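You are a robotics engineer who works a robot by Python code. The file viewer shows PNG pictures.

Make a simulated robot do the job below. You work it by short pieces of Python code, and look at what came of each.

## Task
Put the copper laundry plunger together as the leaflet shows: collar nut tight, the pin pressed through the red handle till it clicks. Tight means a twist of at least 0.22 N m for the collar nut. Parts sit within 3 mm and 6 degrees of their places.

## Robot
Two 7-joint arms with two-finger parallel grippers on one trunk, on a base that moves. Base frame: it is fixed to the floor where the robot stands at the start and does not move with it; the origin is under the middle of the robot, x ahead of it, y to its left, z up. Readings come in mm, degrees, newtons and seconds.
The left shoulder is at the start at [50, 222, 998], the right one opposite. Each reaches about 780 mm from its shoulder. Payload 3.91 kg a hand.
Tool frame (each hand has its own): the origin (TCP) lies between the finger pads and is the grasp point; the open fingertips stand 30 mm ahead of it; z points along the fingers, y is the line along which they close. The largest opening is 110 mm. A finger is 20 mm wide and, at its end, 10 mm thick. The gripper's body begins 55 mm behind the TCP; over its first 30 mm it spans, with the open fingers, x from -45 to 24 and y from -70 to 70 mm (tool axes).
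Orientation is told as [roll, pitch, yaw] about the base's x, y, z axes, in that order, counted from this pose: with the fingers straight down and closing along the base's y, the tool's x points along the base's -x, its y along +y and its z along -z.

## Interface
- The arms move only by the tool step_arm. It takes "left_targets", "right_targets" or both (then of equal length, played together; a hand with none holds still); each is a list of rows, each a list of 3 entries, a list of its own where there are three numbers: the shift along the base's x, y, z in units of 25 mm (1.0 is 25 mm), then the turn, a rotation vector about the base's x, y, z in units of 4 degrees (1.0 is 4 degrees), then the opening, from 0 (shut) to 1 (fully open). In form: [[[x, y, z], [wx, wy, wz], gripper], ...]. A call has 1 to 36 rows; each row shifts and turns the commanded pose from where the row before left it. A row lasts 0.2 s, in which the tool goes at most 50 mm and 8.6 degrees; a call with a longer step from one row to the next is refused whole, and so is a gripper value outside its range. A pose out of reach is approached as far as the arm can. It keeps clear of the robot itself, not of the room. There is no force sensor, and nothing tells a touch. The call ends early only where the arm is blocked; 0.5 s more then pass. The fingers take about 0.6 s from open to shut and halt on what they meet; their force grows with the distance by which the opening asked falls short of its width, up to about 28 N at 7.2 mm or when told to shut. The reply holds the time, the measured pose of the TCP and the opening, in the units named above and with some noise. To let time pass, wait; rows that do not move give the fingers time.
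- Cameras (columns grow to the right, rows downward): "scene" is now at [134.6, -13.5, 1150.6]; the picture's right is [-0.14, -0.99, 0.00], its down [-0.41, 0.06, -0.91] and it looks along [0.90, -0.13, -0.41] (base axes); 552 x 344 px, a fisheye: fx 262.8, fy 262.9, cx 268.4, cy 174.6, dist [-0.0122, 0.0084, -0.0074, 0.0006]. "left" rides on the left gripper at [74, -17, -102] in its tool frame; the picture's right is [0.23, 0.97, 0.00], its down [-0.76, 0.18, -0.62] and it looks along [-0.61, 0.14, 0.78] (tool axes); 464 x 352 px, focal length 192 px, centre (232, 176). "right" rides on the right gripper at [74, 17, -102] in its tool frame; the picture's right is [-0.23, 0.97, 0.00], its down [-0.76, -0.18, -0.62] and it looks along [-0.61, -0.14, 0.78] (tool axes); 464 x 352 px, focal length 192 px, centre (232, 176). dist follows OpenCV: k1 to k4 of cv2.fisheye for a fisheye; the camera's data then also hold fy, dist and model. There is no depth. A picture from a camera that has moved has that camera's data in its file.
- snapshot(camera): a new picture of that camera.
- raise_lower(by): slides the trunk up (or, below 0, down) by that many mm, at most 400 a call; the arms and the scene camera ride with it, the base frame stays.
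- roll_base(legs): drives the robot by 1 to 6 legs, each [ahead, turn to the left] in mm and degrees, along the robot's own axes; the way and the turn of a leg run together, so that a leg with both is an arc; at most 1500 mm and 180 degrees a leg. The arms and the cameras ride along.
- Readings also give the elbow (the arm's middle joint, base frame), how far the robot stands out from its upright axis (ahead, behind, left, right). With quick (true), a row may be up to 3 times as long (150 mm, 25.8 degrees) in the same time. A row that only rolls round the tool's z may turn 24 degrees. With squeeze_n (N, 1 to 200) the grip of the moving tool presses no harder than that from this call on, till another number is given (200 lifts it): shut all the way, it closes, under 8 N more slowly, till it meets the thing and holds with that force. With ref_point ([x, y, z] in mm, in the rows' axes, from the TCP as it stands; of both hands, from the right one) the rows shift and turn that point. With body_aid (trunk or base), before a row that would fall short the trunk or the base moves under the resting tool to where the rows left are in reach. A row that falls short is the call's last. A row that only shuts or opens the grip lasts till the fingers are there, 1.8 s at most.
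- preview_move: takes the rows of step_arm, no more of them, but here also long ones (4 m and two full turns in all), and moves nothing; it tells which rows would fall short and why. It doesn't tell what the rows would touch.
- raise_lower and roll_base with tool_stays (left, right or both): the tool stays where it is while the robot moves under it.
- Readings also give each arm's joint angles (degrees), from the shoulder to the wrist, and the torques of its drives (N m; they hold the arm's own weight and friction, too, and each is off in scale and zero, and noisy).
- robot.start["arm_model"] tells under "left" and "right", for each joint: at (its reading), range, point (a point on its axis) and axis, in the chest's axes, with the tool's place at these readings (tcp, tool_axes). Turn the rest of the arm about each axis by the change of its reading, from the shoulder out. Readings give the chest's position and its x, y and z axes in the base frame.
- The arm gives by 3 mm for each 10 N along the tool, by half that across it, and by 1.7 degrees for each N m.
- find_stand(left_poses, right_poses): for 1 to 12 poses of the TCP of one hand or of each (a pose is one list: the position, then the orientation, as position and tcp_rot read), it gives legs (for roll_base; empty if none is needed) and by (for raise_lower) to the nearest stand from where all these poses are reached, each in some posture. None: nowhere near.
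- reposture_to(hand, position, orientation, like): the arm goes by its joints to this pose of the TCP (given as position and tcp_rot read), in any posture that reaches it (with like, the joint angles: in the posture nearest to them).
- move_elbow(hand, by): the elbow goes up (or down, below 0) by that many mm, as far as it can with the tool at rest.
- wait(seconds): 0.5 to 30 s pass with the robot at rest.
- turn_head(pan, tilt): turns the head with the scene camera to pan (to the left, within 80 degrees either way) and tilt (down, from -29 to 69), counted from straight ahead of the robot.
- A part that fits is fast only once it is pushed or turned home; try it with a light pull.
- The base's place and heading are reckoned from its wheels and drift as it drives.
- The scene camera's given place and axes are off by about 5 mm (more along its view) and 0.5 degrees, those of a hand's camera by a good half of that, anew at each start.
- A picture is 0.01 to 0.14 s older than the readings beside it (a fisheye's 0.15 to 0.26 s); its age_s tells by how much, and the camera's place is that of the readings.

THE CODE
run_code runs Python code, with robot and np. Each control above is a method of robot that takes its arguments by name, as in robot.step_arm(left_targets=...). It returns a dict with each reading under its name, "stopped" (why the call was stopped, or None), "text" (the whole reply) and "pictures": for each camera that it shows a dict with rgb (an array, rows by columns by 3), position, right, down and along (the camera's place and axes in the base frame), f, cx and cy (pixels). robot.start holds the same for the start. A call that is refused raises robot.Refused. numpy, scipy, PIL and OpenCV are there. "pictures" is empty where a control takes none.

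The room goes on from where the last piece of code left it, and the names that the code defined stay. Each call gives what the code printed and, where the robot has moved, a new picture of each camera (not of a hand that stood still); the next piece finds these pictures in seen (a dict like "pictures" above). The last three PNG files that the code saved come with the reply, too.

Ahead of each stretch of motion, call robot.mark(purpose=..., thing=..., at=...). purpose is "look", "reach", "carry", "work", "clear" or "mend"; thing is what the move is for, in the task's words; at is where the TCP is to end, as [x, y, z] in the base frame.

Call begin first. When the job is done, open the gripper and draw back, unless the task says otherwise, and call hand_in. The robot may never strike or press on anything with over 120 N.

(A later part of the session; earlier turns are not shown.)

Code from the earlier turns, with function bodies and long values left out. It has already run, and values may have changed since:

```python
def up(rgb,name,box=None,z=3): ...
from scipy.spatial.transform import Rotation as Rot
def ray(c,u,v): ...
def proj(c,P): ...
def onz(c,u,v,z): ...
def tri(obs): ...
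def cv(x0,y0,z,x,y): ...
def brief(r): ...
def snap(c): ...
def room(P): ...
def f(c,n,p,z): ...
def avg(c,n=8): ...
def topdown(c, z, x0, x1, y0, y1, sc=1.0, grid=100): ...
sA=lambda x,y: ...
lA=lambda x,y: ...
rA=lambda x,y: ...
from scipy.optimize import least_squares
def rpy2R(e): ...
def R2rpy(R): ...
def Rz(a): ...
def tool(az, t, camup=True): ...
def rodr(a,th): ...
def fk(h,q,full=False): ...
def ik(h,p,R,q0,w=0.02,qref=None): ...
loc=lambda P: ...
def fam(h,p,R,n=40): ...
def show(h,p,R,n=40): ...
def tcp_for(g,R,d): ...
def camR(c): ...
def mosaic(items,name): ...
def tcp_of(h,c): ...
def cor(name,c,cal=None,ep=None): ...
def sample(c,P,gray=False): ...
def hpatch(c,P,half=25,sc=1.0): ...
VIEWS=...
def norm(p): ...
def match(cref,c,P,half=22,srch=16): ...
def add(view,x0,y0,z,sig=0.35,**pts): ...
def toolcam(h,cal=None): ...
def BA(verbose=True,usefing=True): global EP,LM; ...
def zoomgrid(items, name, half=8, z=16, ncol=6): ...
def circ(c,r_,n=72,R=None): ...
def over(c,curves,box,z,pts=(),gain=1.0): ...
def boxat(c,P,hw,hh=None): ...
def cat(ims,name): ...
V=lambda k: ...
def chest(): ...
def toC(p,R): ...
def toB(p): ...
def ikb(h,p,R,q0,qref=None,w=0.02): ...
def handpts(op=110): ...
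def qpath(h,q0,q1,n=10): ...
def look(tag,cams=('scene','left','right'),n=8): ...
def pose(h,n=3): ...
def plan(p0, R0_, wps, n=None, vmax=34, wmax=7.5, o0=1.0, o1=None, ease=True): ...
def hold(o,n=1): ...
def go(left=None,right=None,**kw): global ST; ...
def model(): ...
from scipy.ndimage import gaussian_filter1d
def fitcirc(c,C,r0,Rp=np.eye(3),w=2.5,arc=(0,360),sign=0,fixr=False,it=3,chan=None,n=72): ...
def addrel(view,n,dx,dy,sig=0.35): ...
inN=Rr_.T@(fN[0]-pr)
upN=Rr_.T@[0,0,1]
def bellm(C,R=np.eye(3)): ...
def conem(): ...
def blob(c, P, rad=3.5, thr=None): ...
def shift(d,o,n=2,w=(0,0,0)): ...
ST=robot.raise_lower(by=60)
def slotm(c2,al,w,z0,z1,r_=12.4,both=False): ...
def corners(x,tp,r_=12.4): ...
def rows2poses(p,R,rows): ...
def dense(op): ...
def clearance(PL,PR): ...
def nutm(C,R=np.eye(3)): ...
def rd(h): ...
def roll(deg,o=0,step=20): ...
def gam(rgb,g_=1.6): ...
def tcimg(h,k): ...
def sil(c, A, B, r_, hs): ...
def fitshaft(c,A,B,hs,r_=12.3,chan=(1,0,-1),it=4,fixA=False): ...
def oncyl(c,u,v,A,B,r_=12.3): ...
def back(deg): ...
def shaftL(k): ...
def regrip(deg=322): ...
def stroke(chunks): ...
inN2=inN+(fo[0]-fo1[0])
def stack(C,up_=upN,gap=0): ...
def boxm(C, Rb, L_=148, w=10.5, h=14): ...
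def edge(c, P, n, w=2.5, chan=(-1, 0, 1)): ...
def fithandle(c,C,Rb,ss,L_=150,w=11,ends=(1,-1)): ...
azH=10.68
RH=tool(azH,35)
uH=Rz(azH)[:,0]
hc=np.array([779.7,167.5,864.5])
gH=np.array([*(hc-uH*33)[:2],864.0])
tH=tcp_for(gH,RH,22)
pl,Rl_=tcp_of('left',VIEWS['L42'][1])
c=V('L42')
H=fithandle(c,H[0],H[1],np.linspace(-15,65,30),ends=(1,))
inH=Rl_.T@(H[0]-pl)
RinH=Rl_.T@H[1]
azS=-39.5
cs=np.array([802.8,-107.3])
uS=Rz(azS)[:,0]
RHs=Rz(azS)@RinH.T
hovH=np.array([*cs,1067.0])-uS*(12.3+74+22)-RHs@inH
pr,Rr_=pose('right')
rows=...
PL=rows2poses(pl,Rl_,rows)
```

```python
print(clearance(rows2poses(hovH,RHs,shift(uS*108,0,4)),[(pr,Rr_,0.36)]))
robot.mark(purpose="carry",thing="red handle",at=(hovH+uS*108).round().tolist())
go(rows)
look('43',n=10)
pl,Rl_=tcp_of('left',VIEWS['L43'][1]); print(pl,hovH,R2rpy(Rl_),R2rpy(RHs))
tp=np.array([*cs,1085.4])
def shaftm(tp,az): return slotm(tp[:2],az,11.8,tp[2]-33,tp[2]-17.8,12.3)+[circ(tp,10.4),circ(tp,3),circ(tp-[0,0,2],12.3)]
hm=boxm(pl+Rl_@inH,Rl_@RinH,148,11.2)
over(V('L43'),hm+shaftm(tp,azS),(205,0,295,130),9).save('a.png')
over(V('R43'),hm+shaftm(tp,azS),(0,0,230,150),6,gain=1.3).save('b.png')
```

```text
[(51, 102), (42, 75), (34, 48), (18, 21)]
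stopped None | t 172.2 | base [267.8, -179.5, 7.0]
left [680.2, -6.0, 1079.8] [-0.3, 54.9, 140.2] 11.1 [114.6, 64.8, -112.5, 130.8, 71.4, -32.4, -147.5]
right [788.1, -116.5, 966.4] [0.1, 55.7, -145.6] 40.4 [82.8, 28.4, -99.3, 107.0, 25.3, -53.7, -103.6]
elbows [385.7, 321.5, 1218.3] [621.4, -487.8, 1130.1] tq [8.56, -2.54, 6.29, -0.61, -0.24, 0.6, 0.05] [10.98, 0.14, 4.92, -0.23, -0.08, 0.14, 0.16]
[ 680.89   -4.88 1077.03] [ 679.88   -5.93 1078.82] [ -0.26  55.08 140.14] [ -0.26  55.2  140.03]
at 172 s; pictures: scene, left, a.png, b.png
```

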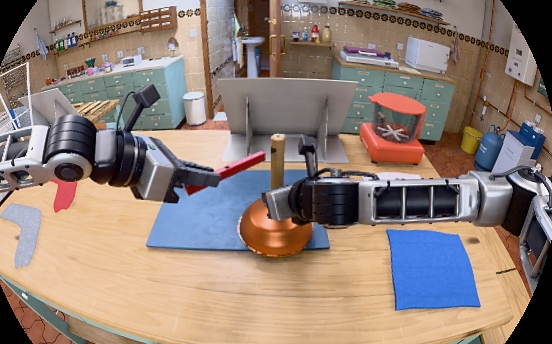

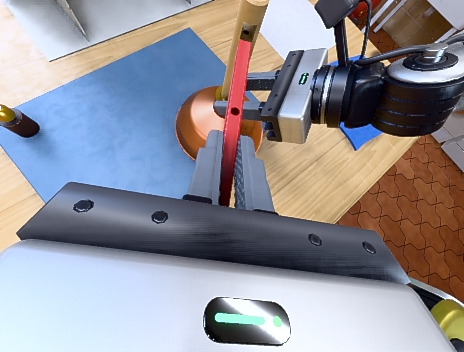

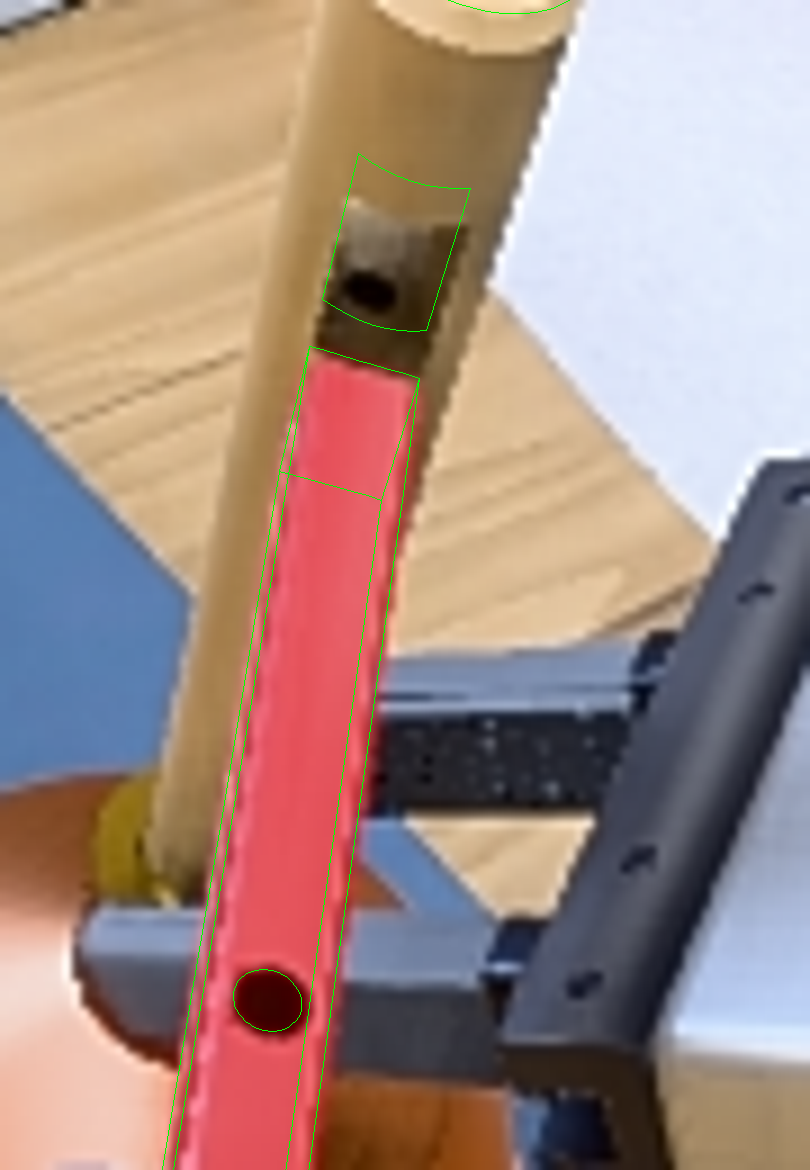

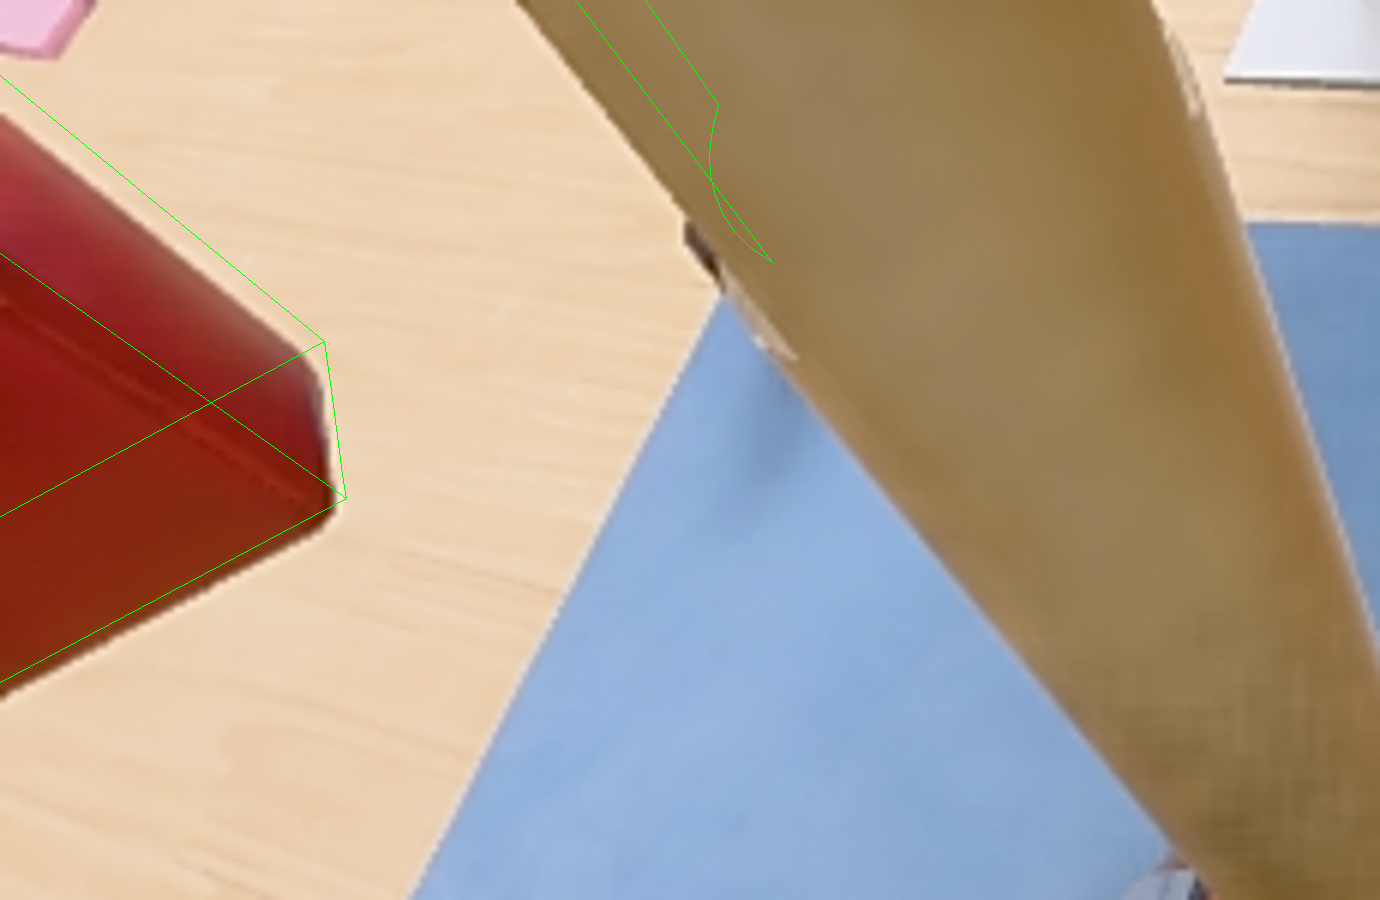

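```python
cR=V('R43'); cL=V('L43')
pr,Rr_=tcp_of('right',VIEWS['R43'][1]); print('right up',Rr_@upN)
fo=fitcirc(cR,pr+Rr_@inN,20.7,w=3,arc=(150,390),chan=[0,1,0],sign=-1); print(fo)
A,B,e=fitshaft(cR,fo[0],fo[0]+[-2,2,100],np.linspace(22,88,30),fixA=False); print(A,B,e)
A1,B1,e=fitshaft(cR,fo[0],fo[0]+[-2,2,100],np.linspace(22,88,30),fixA=True); print(A1,B1,e)
cat([over(cR,[P for P,n in sil(cR,A1,B1,12.3,np.linspace(0,110,5))]+[circ(fo[0],20.7)],(60,0,290,210),4,gain=1.3)],'a.png')
up(gam(cL['rgb'],1.5),'b.png',(225,0,285,55),18)
mosaic([(gam(VIEWS[k][1]['rgb'],1.3),(235,120,325,265),7) for k in('D21','D43')],'c.png')
```

```text
right up [-0.  0.  1.]
(array([ 800.81, -106.17,  952.61]), np.float64(20.6560108053353), np.float64(0.23629664950953863))
[ 800.85 -105.96  952.58] [ 801.36 -105.37 1052.69] 0.07650619378357248
[ 800.78 -106.13  952.61] [ 801.39 -105.3  1052.68] 0.09719243385350573
at 172 s; pictures: a.png, b.png, c.png
```

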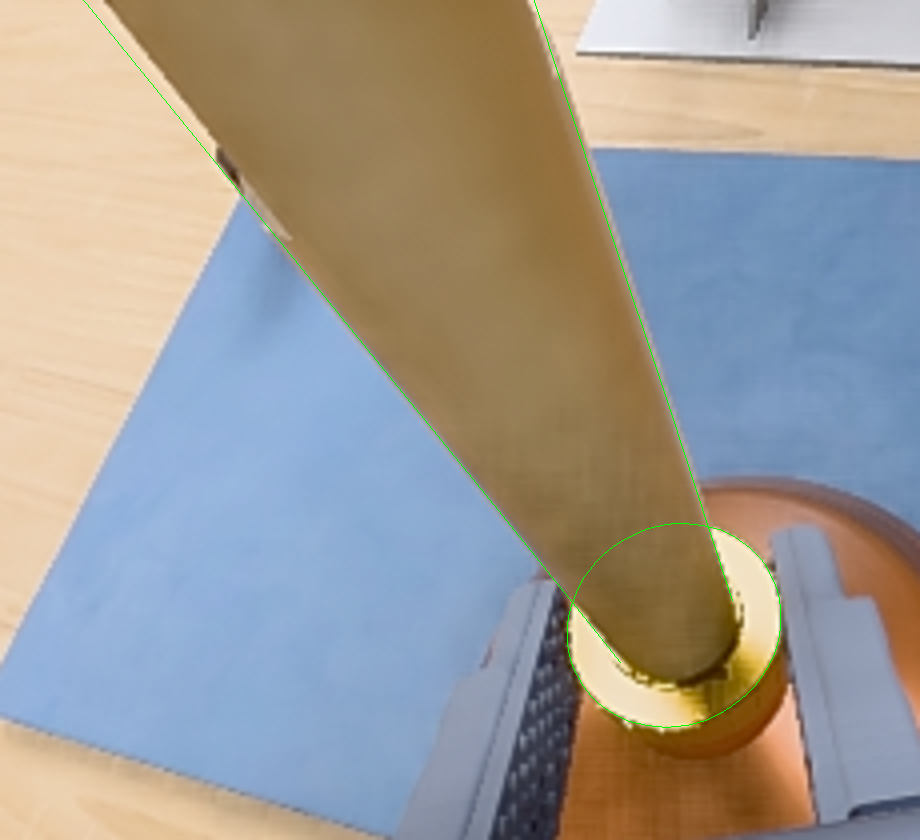

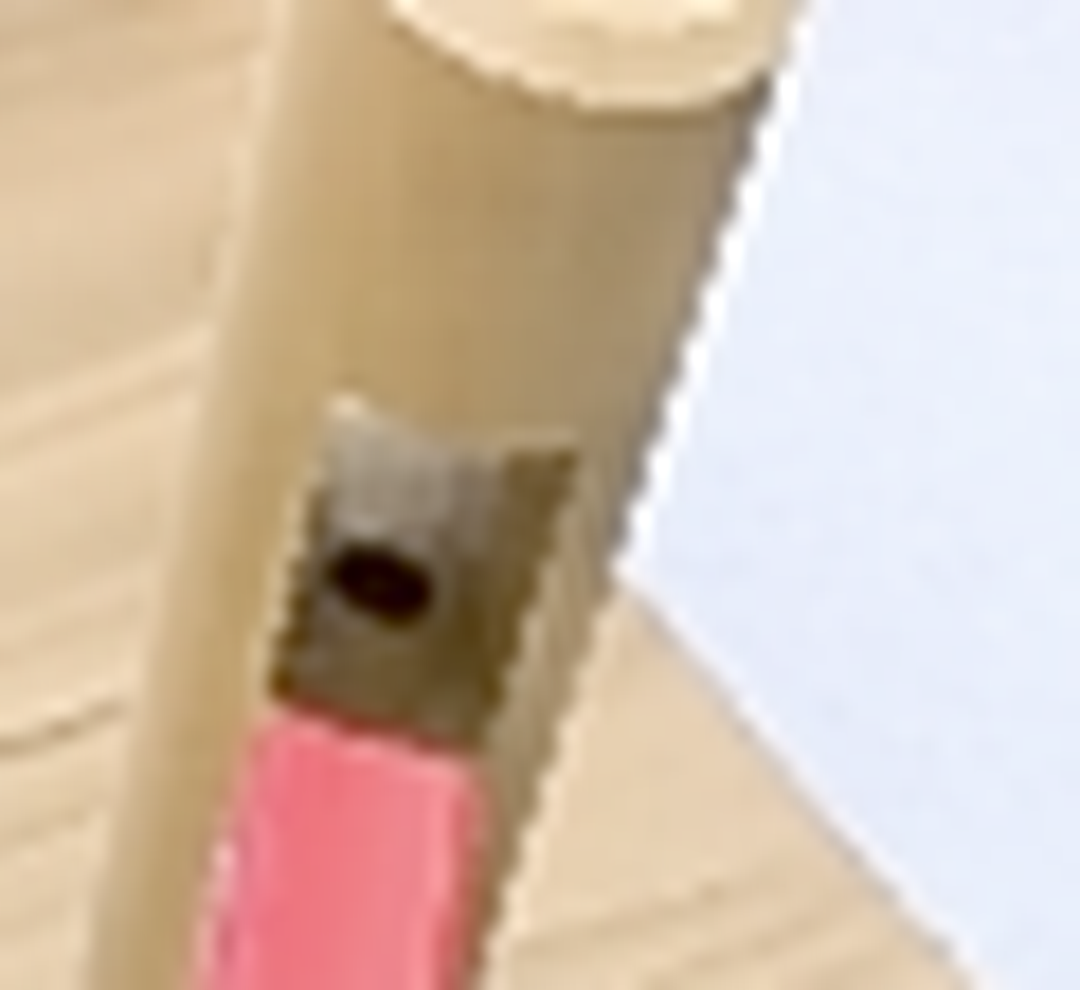

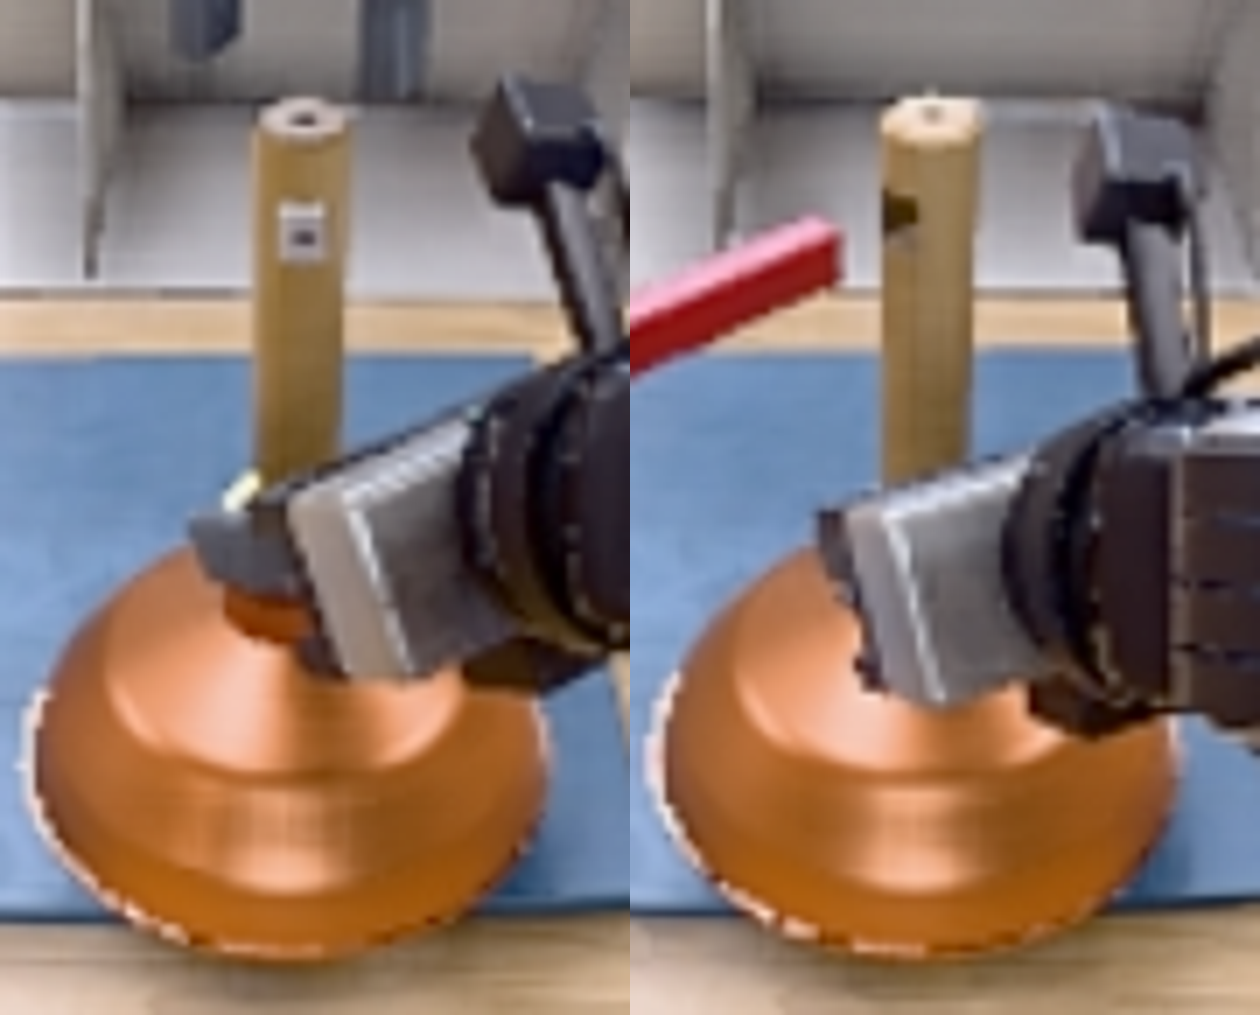

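```python
SW,SH,ST0=11.9,15.3,33.2   # slot width, height, floor below the top
HW,HH,HL=11.2,14.0,148.
def moved(c,t): o=dict(c); o['position']=np.array(c['position'])+t; return o
def silpts(c,A,B,hs,w=2.0):
    out=[]
    for P,n in sil(c,A,B,12.3,hs):
        d=np.arange(-w,w+1e-6,0.05); Q=P[:,None,:]+d[None,:,None]*n
        I=gaussian_filter1d(sample(c,Q),3,axis=1); m=np.linalg.norm(np.gradient(I,axis=1),axis=2); j=np.nan_to_num(m).argmax(1)
        out.append(proj(c,Q[np.arange(len(P)),j]))
    return np.concatenate(out)
def linedist(c,uv,P,a):
    ds=np.array([ray(c,*q)[1] for q in uv]); nn=np.cross(ds,a); nn/=np.linalg.norm(nn,axis=1)[:,None]; return nn@(P-c['position'])
def solve(kL,kR,ptsL,ptsR,edgesR,az0,S0,verbose=True,hsL=np.r_[-45:-15:3,18:30:2]):
    cL,cR=V(kL),V(kR); pl,Rl_=tcp_of('left',VIEWS[kL][1]); Hc=pl+Rl_@inH; RHh=Rl_@RinH; ez=np.array([0,0,1.])
    # slot origin in each camera's own reckoning: SL, SR
    SL=onz(cL,*ptsL['hole'],S0[2]) if 'hole' in ptsL else S0.copy(); SR=S0.copy()
    A,B,e=fitshaft(cR,S0-[0,0,96],S0,np.linspace(22,88,30)); SR=B.copy(); aR=(B-A)/np.linalg.norm(B-A)
    uvR=silpts(cR,A,B,np.linspace(22,88,30),1.0); uvL=silpts(cL,SL,SL+ez,hsL,2.5)
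    xs=np.sqrt(12.3**2-SW**2/4)
    mp=dict(hole=[0,0,0],TL=[-xs,SW/2,SH],TR=[-xs,-SW/2,SH],BL=[-xs,SW/2,0],BR=[-xs,-SW/2,0],cham=[-12.3,0,ST0-2],BRx=[xs,-SW/2,0])
    he=dict(botR=([0,-HW/2,-HH],[1,0,0]),tipbot=([HL/2,0,-HH],[0,1,0]),tipL=([HL/2,HW/2,0],[0,0,1]),tipR=([HL/2,-HW/2,0],[0,0,1]),topL=([0,HW/2,0],[1,0,0]),topR=([0,-HW/2,0],[1,0,0]))
    def res(x):
        SL,SR,Q=x[:3],x[3:6],Rz(x[6]); o=[(np.abs(linedist(cL,uvL,SL,ez))-12.3)/0.5,(np.abs(linedist(cR,uvR,SR,aR))-12.3)/0.3]
        for n,uv in ptsL.items(): o.append((proj(cL,SL+Q@mp[n])-uv)/0.3)
        for n,uv in ptsR.items(): o.append((proj(cR,SR+Q@mp[n])-uv)/1.0)
        for n,uv in edgesR.items(): o.append(linedist(cR,uv,Hc-SL+SR+RHh@he[n][0],RHh@he[n][1])/0.3)
        o+=[(SL-SR)/3.0,[(x[6]-az0)/2.0]]
        return np.concatenate(o)
    o=least_squares(res,np.r_[SL,SR,az0],loss='soft_l1'); x=o.x; Q=Rz(x[6])
    tip=Q.T@(Hc+RHh@[HL/2,0,-HH/2]-x[:3])-[0,0,SH/2]; rot=np.degrees(Rot.from_matrix(Q.T@RHh).as_rotvec())
    cov=np.linalg.inv(o.jac.T@o.jac)
    if verbose: print('SL',x[:3],'SR',x[3:6],'az',x[6].round(2),'sd',np.sqrt(np.diag(cov)),'\nres',o.fun[len(uvL)+len(uvR):],'\ntip in slot frame',tip,'rot',rot)
    cuL=shaftm(x[:3]+[0,0,33],x[6])+boxm(Hc,RHh,HL,HW,HH)+[circ(x[:3],3)]
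    cuR=shaftm(x[3:6]+[0,0,33],x[6])+boxm(Hc-x[:3]+x[3:6],RHh,HL,HW,HH)
    return x,tip,rot,cuL,cuR
Z=lambda x0,y0,z:(lambda x,y:np.array([x0+x/z,y0+y/z]))
a_=Z(225,0,18); b_=Z(0,0,6)
X,tip,rot,cuL,cuR=solve('L43','R43',dict(hole=a_(379,583),TL=a_(338,398),TR=a_(583,447)),dict(BR=b_(797,357)),
  dict(botR=[b_(0,697),b_(300,540)],tipbot=[b_(324,400),b_(334,500)],tipL=[b_(0,117),b_(290,345)]),azS,np.array([801.4,-105.3,1049.5]))
cat([over(cL,cuL,(225,0,285,55),14,gain=1.5),over(cR,cuR,(0,0,210,130),4,gain=1.3)],'a.png')
```

```text
SL [ 802.05 -106.79 1048.83] SR [ 801.2  -105.57 1048.08] az -37.69 sd [0.18 0.21 0.35 0.13 0.18 0.43 1.76] 
res [ 2.92 -3.8   1.08 -0.69 -3.04  2.01 -0.08  1.82 -0.13 -0.38 -0.44 -0.04
  0.63  0.44  0.28 -0.4   0.25  0.9 ] 
tip in slot frame [-33.25   2.81   1.47] rot [ 0.    0.12 -1.7 ]
at 172 s; pictures: a.png
```

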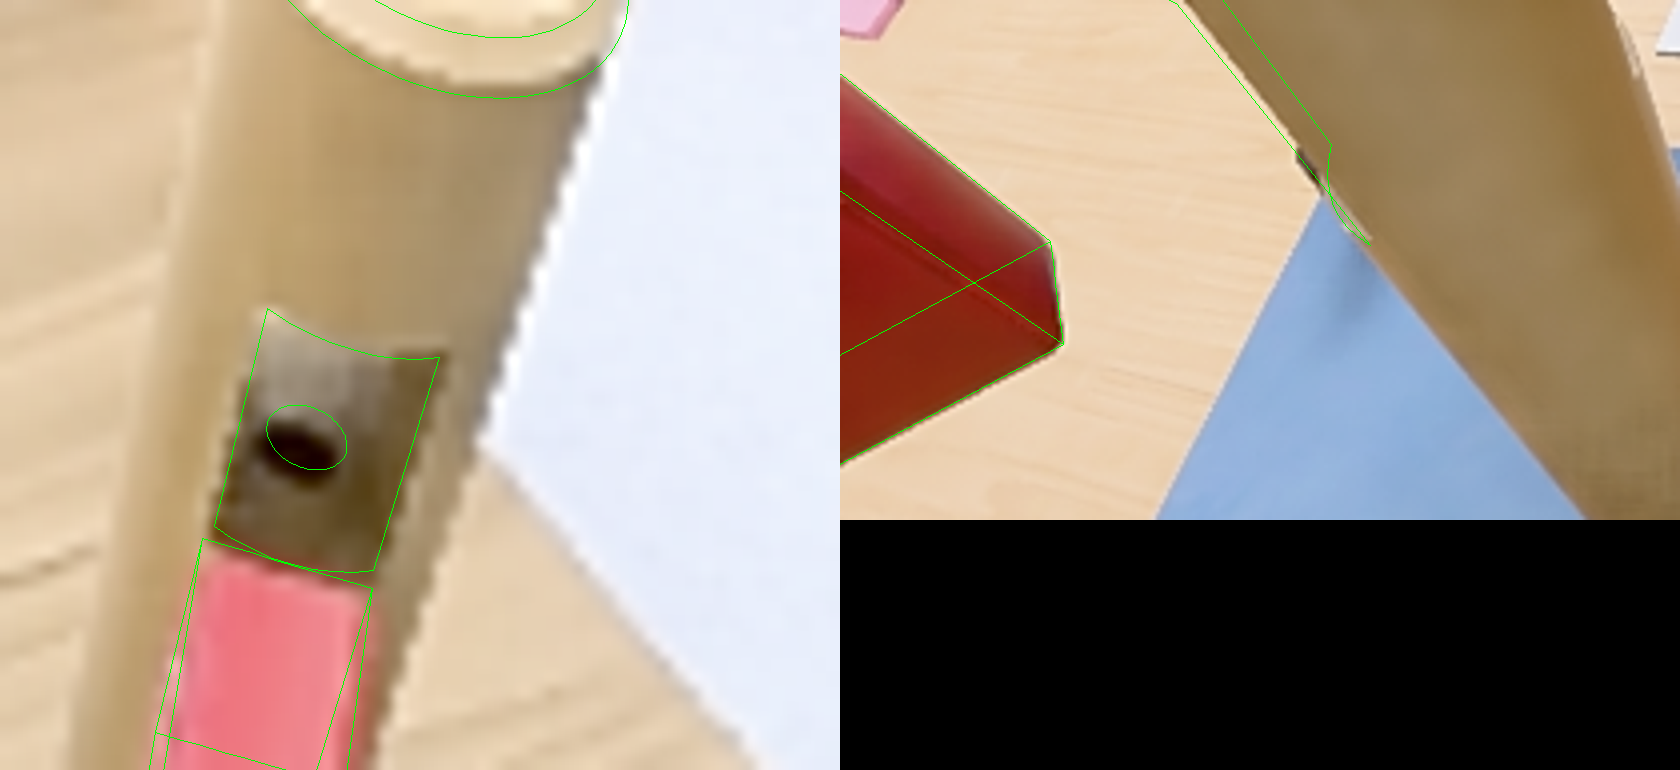

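```python
up(gam(VIEWS['R35'][1]['rgb'],1.7),'a.png',(60,0,200,100),10)
up(gam(VIEWS['R20'][1]['rgb'],1.7),'b.png',(80,0,220,140),8)
```

```text
at 172 s; pictures: a.png, b.png
```

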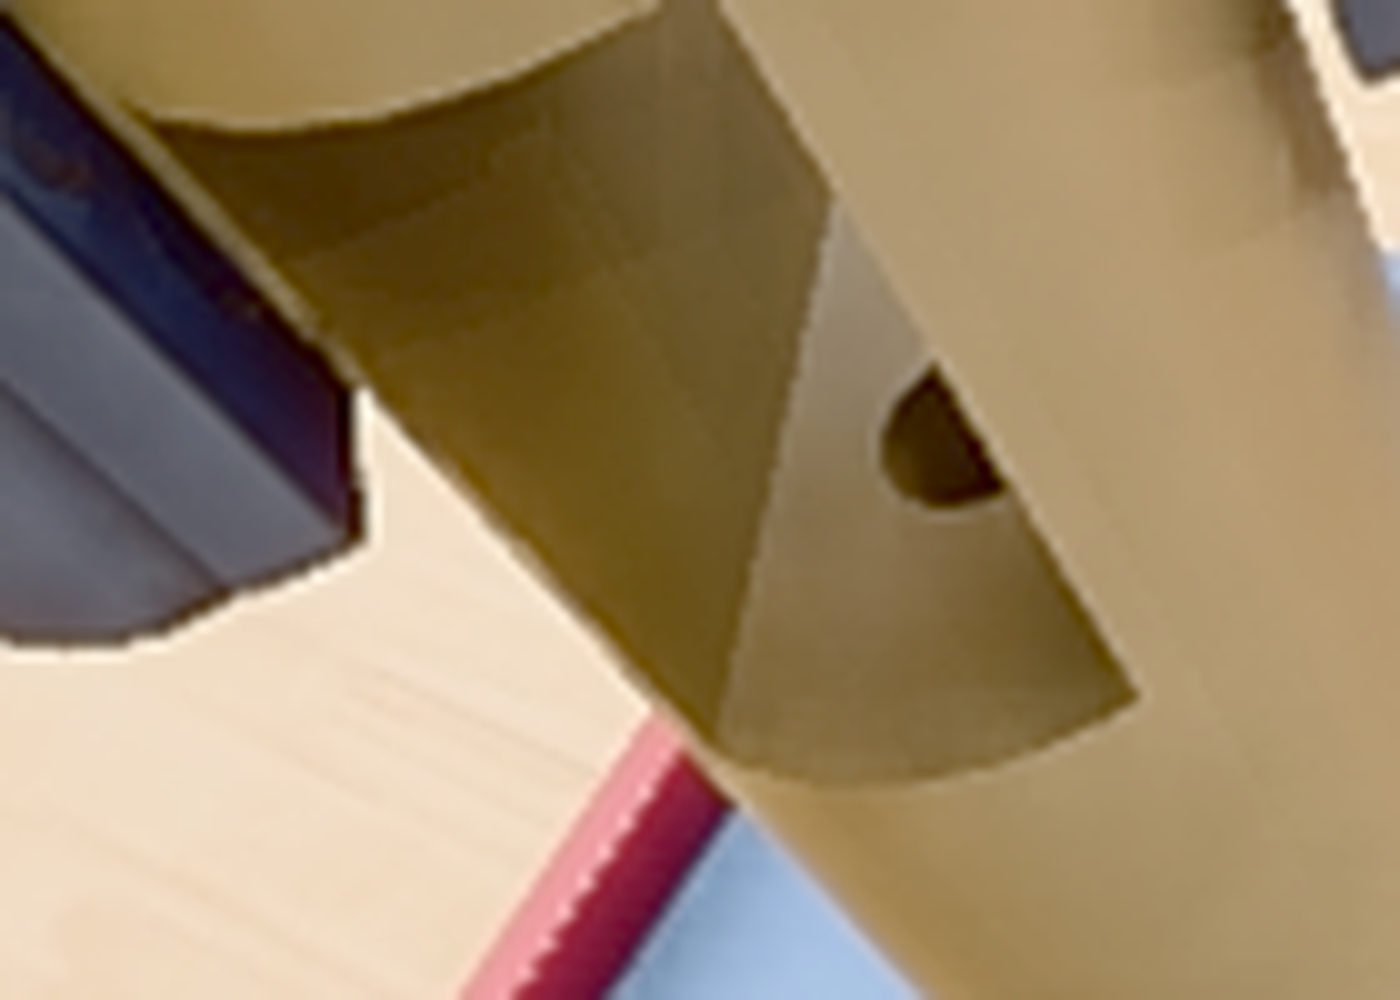

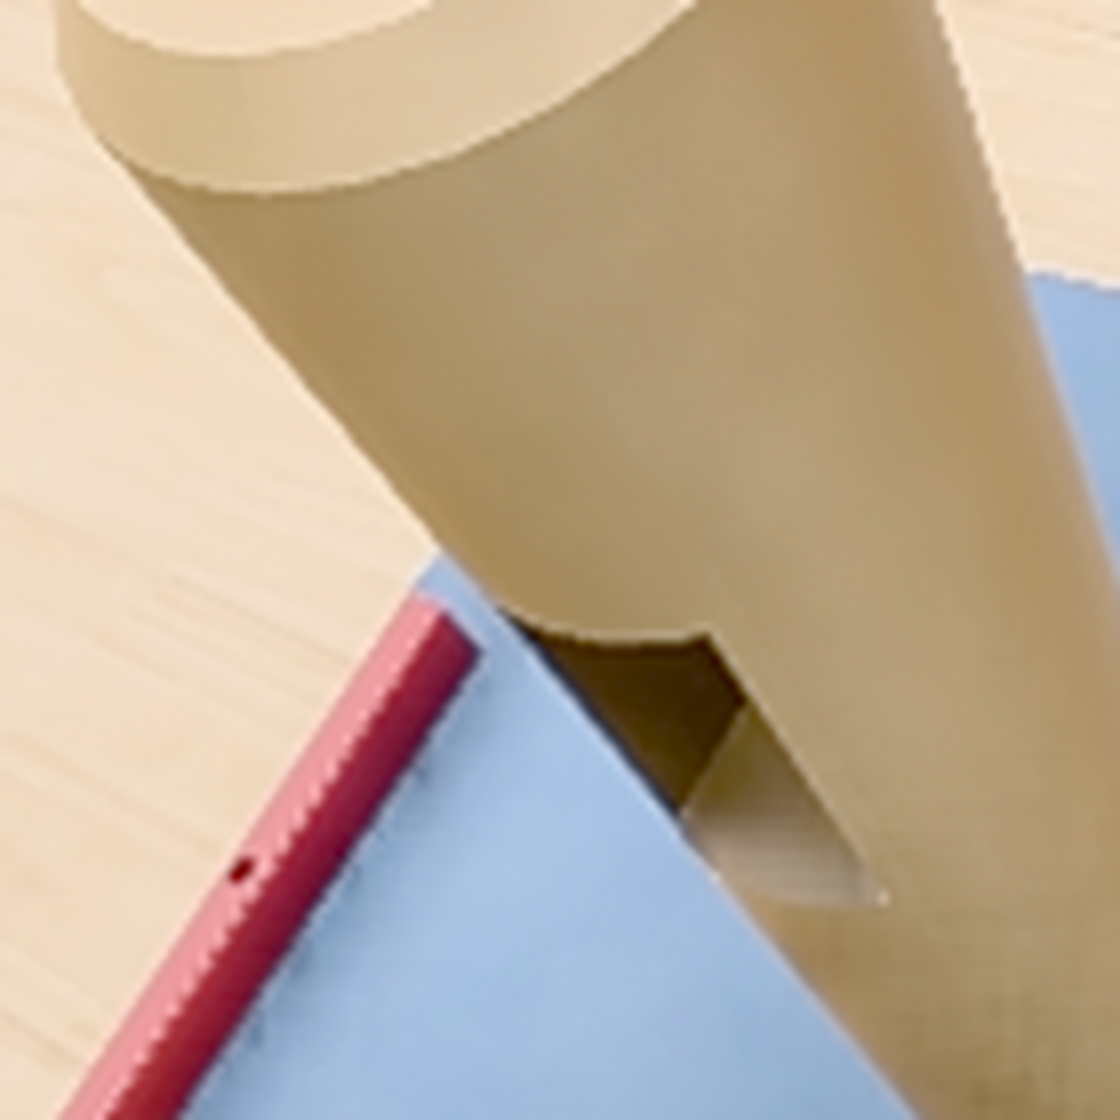

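```python
c=tcimg('right','R35'); A,B,e=fitshaft(c,inN2,inN2+upN*100,np.linspace(22,88,30)); z_=Z(60,0,10)
for n,p in dict(BR=(1140,697),BL=(718,745),Bmid=(870,787),Bmid2=(1020,753),Tmid=(270,133),Tmid2=(500,82),Tmid3=(650,12),TL=(135,118),Redge=(722,0),Redge2=(935,360)).items(): print(n,np.round(oncyl(c,*z_(*p),A,B),2))
c=tcimg('right','R20'); A,B,e=fitshaft(c,inN,inN+upN*100,np.linspace(22,72,30)); z_=Z(80,0,8)
for n,p in dict(BR=(888,903),TR=(709,632),Tmid=(610,643),cham=(270,194),cham2=(500,135)).items(): print(n,np.round(oncyl(c,*z_(*p),A,B),2))
```

```text
BR [93.66 21.49]
BL [ 94.14 -39.14]
Bmid [ 93.54 -16.59]
Bmid2 [93.71  4.84]
Tmid [110.32 -23.41]
Tmid2 [110.38   1.37]
Tmid3 [110.37  16.13]
TL [110.02 -44.76]
Redge [110.    21.97]
Redge2 [103.04  21.51]
BR [73.7  -3.06]
TR [90.52 -2.44]
Tmid [ 90.44 -21.93]
cham [106.9 -21.9]
cham2 [106.83  11.41]
at 172 s; pictures: none, as the robot has not moved
```

```python
SW,SH,ST0=12.8,16.7,35.2; HH=15.0
def shaftm(tp,az):
    f0=tp[2]-33
    return slotm(tp[:2],az,SW,f0,f0+SH,12.3)+[circ([*tp[:2],f0+ST0],10.4),circ([*tp[:2],f0+ST0],3),circ([*tp[:2],f0+ST0-2],12.3)]
X,tip,rot,cuL,cuR=solve('L43','R43',dict(hole=a_(379,583),TL=a_(338,398),TR=a_(583,447)),dict(BR=b_(797,357)),
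  dict(botR=[b_(0,697),b_(300,540)],tipbot=[b_(324,400),b_(334,500)],tipL=[b_(0,117),b_(290,345)]),-35,np.array([801.4,-105.3,1049.5]))
cat([over(cL,cuL,(225,0,285,55),14,gain=1.5),over(cR,cuR,(0,0,210,130),4,gain=1.3)],'a.png')
```

```text
SL [ 801.92 -106.61 1047.91] SR [ 801.17 -105.6  1048.37] az -36.28 sd [0.22 0.25 0.27 0.14 0.18 0.44 1.22] 
res [ 1.88 -0.43  0.59 -2.46 -0.25  0.35  1.17  1.97 -0.56 -0.8  -0.47 -0.07
  1.08  0.89  0.25 -0.34 -0.16 -0.64] 
tip in slot frame [-32.96   3.56   1.19] rot [ 0.    0.12 -3.11]
at 172 s; pictures: a.png
```

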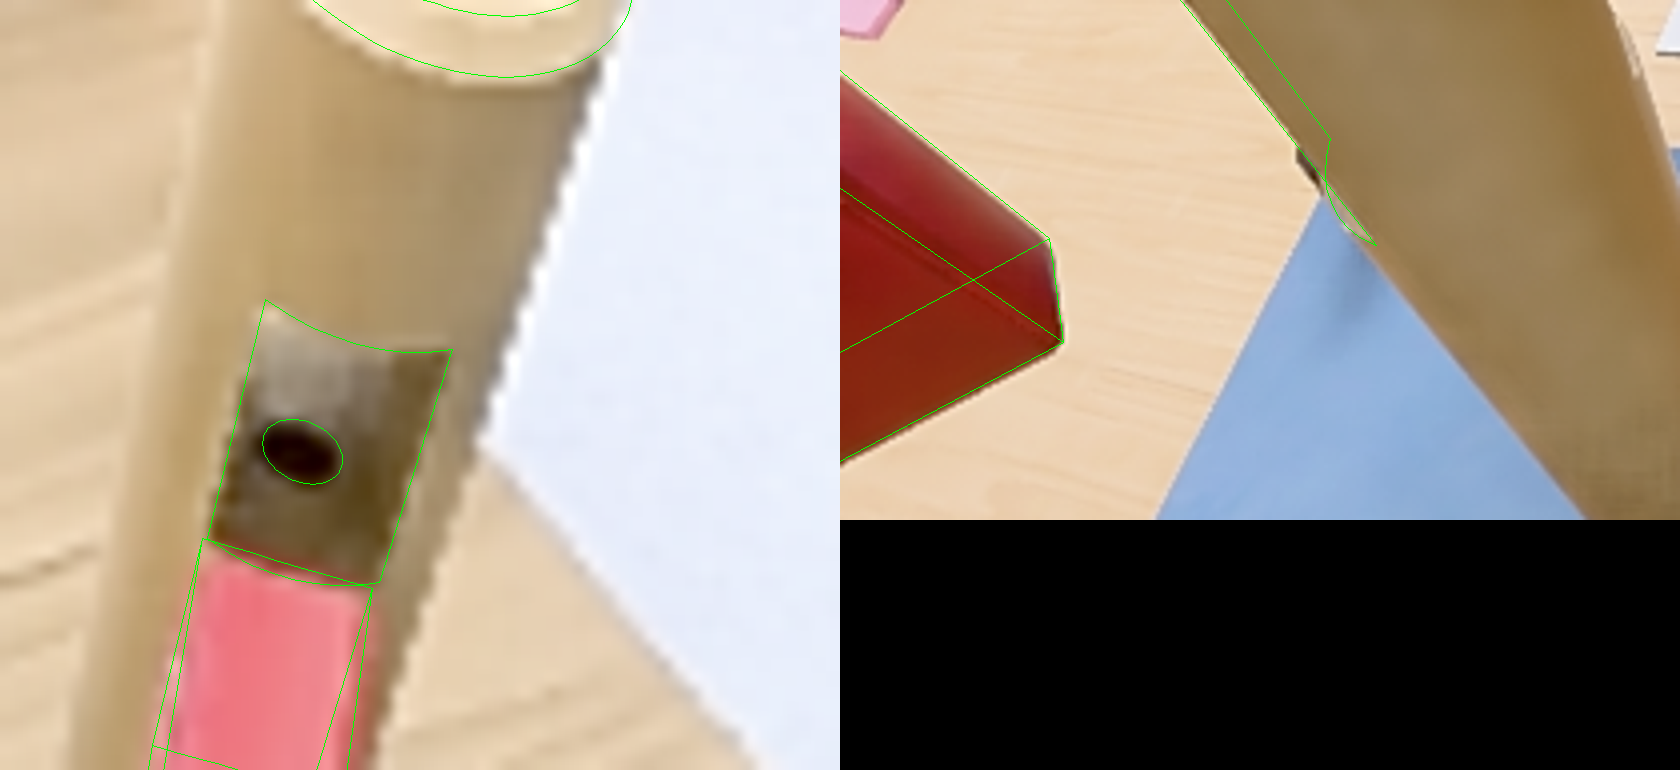

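```python
azS=-36.8; QS=Rz(azS)
pl,Rl_=pose('left'); tipT=inH+RinH@[HL/2,0,-HH/2]
go(shift(QS@[10,-3.27,-1.2],0,2,(0,0,2.6))+shift(QS@[8,0,0],0,2),ref_point=(Rl_@tipT).tolist())
look('44',('left','right'),10)
cL,cR=V('L44'),V('R44'); pl,Rl_=tcp_of('left',VIEWS['L44'][1]); print(QS.T@(pl+Rl_@tipT-X[:3])-[0,0,SH/2])
up(gam(cL['rgb'],1.5),'a.png',(220,10,280,70),16); up(gam(cR['rgb'],1.4),'b.png',(0,0,170,140),8)
```

```text
stopped None | t 173.9 | base [267.8, -179.5, 7.0]
left [689.9, -24.2, 1077.6] [-0.5, 55.0, 142.3] 11.1 [112.4, 60.0, -110.2, 130.7, 62.5, -35.3, -135.6]
right [788.1, -116.5, 966.4] [0.1, 55.7, -145.6] 40.4 [82.8, 28.4, -99.3, 107.0, 25.3, -53.7, -103.6]
elbows [415.4, 310.0, 1221.4] [621.4, -487.8, 1130.1] tq [8.88, -1.23, 6.08, -0.61, -0.37, 0.48, 0.01] [10.78, 0.27, 5.1, -0.14, 0.0, 0.2, 0.14]
[-15.02  -2.66   1.35]
at 174 s; pictures: scene, left, a.png, b.png
```

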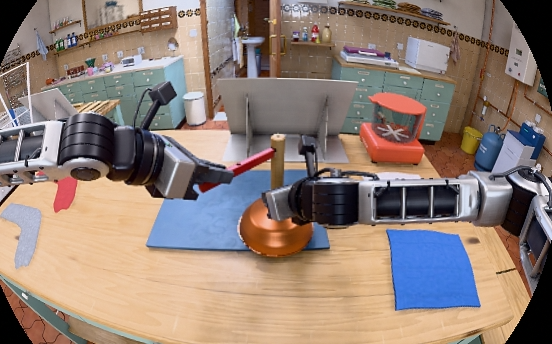

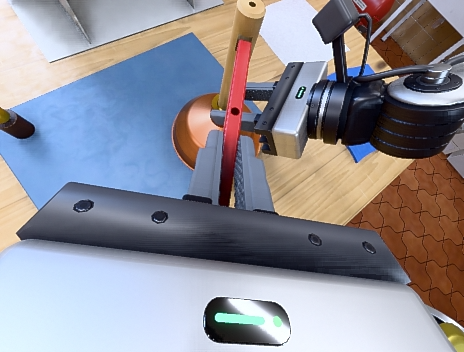

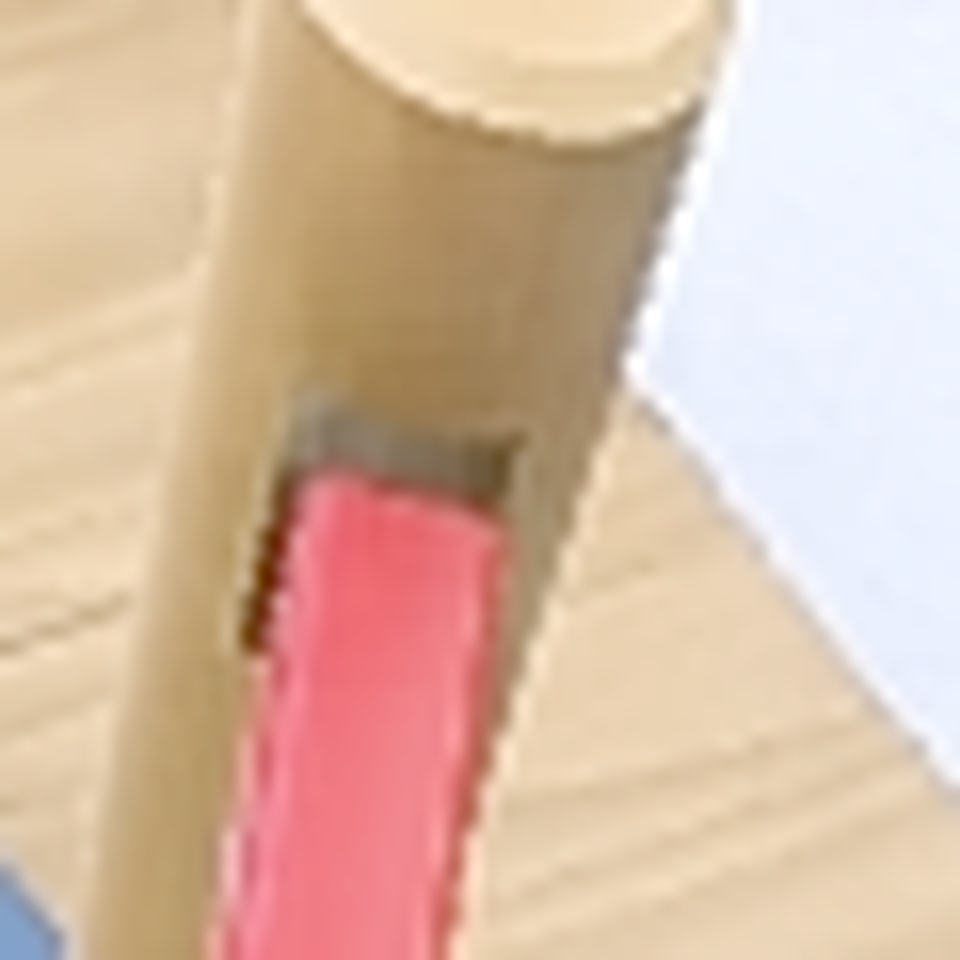

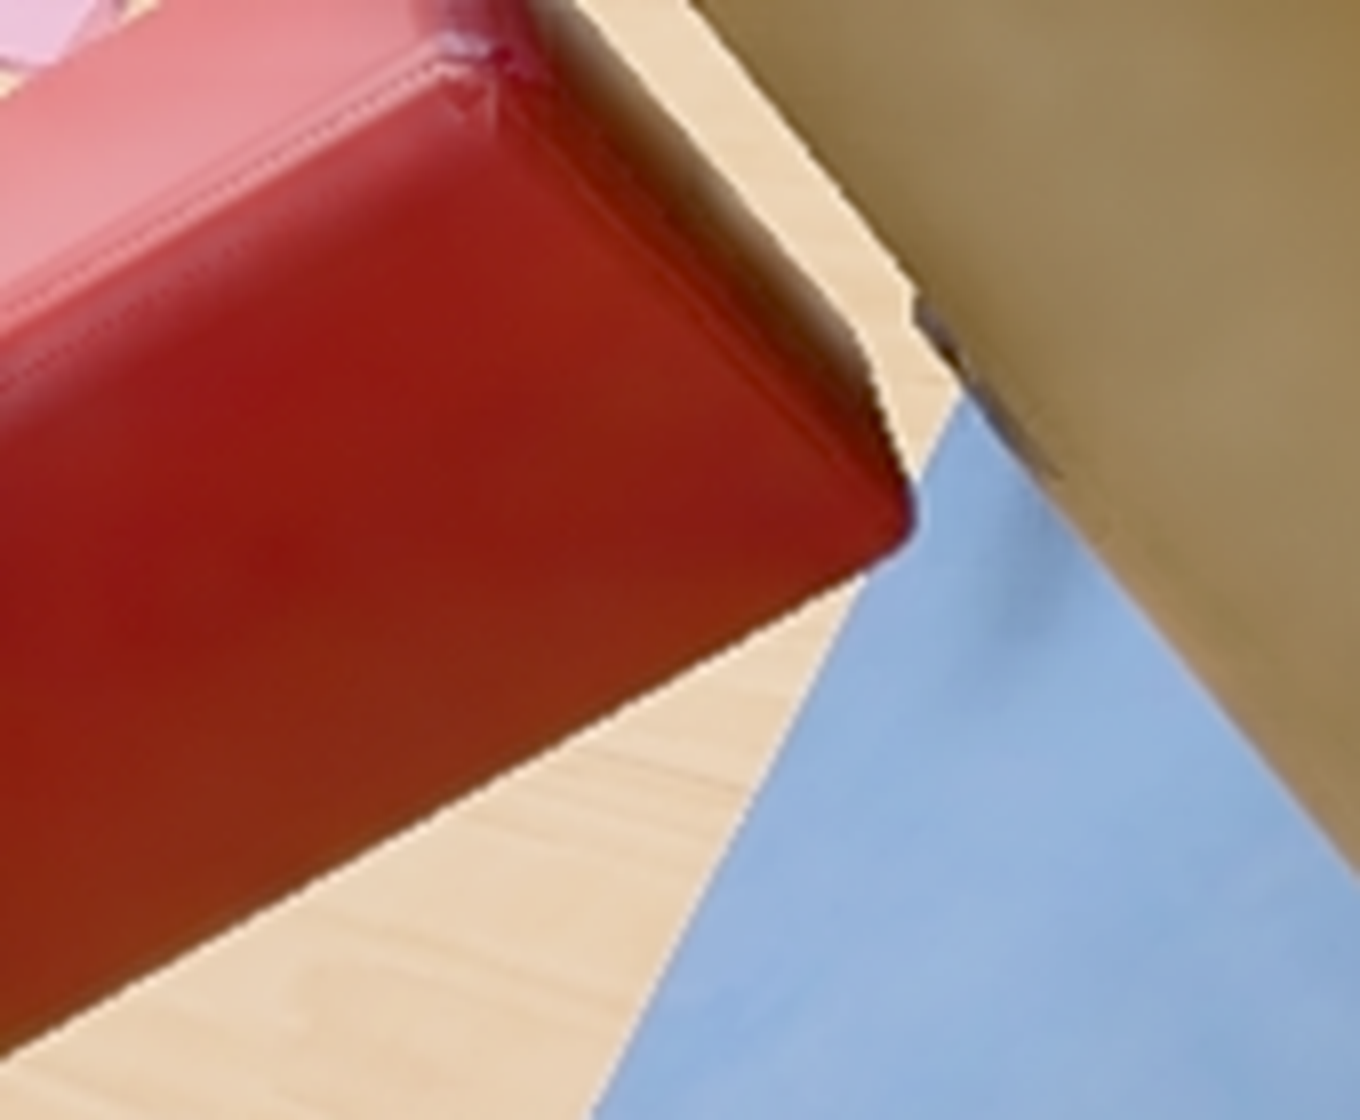

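```python
a_=Z(220,10,16); b_=Z(0,0,8)
cL,cR=V('L44'),V('R44')
th=fitcirc(cL,onz(cL,252.7,5.2,1083.2),3,w=1.5,sign=1); print(th)
for HH in(14,15):
  X,tip,rot,cuL,cuR=solve('L44','R44',dict(TL=a_(305,385),TR=a_(530,436),BL=a_(238,648)),dict(BR=b_(1062,476)),
   dict(botR=[b_(0,1060),b_(860,575)],tipbot=[b_(872,385),b_(910,485)],tipL=[b_(578,0),b_(840,320)],topR=[b_(0,325),b_(440,58)]),-36.8,np.array([800.5,-105.0,1048]))
cat([over(cL,cuL,(220,0,280,60),13,gain=1.5),over(cR,cuR,(0,0,170,140),5,gain=1.3)],'a.png')
```

```text
(array([ 802.08, -109.05, 1083.2 ]), np.float64(2.820149814536975), np.float64(0.1503351129477709))
SL [ 800.88 -107.7  1049.39] SR [ 801.15 -105.51 1049.09] az -32.99 sd [0.16 0.16 0.22 0.14 0.18 0.31 1.11] 
res [-0.76 -1.07 -1.02 -0.45  0.4  -0.06  1.29  0.52 -3.03 -3.35  0.   -0.23
  0.7   1.65  0.25  0.6  -0.09 -0.73  0.1   1.91] 
tip in slot frame [-14.89  -0.17   0.37] rot [ 0.12 -0.02 -3.99]
SL [ 801.06 -107.86 1049.21] SR [ 801.17 -105.49 1049.06] az -33.01 sd [0.15 0.16 0.22 0.14 0.18 0.3  1.12] 
res [-0.74 -1.05 -1.07 -0.43  0.44 -0.11  1.32  0.54 -0.72 -1.05  0.46  0.23
 -0.02  0.93 -0.27  0.08 -0.04 -0.79  0.05  1.89] 
tip in slot frame [-15.12  -0.13   0.05] rot [ 0.12 -0.02 -3.96]
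at 174 s; pictures: a.png
```

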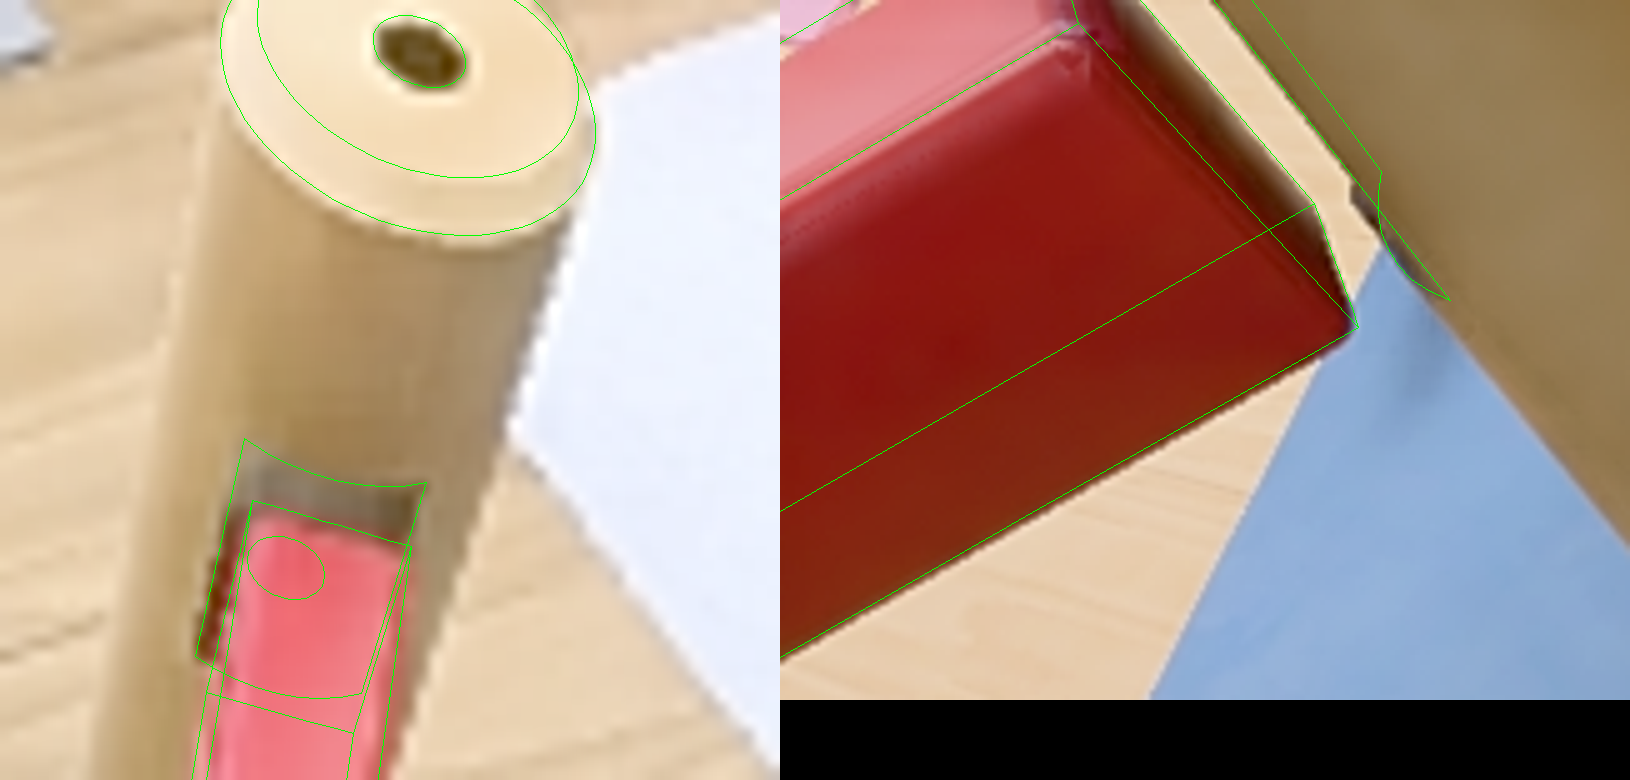

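```python
azS=-34.8; QS=Rz(azS); pl,Rl_=pose('left'); p_start=np.array(ST['left_position'])
robot.mark(purpose="work",thing="red handle",at=(pl+QS@[89,0,0]).round().tolist())
go(shift(QS@[3,0.3,0],0,1,(0,0,1.0))+shift(QS@[11,0,0],0,3,(0,0,1.0)),ref_point=(Rl_@tipT).tolist())
look('45',('left','right'),8)
cL,cR=V('L45'),V('R45'); pl,Rl_=tcp_of('left',VIEWS['L45'][1]); print(QS.T@(pl+Rl_@tipT-X[:3])-[0,0,SH/2])
hm=boxm(pl+Rl_@inH,Rl_@RinH,HL,HW,HH)
cat([over(cL,hm,(210,0,280,130),7,gain=1.5),over(cR,[],(0,0,230,140),5,gain=1.3)],'a.png')
```

```text
stopped None | t 175.2 | base [267.8, -179.5, 7.0]
left [699.1, -34.3, 1076.9] [0.1, 55.0, 144.7] 11.1 [110.9, 56.6, -108.6, 129.6, 58.5, -37.5, -129.5]
right [788.1, -116.4, 966.4] [0.1, 55.7, -145.6] 40.4 [82.7, 28.4, -99.3, 107.0, 25.3, -53.7, -103.6]
elbows [425.5, 300.1, 1222.6] [621.4, -487.8, 1130.1] tq [8.76, -0.93, 5.24, -0.83, -0.25, 0.36, 0.01] [10.9, -0.21, 5.0, 0.01, -0.12, 0.13, 0.17]
[-1.84 -0.18 -0.76]
at 175 s; pictures: scene, left, a.png
```

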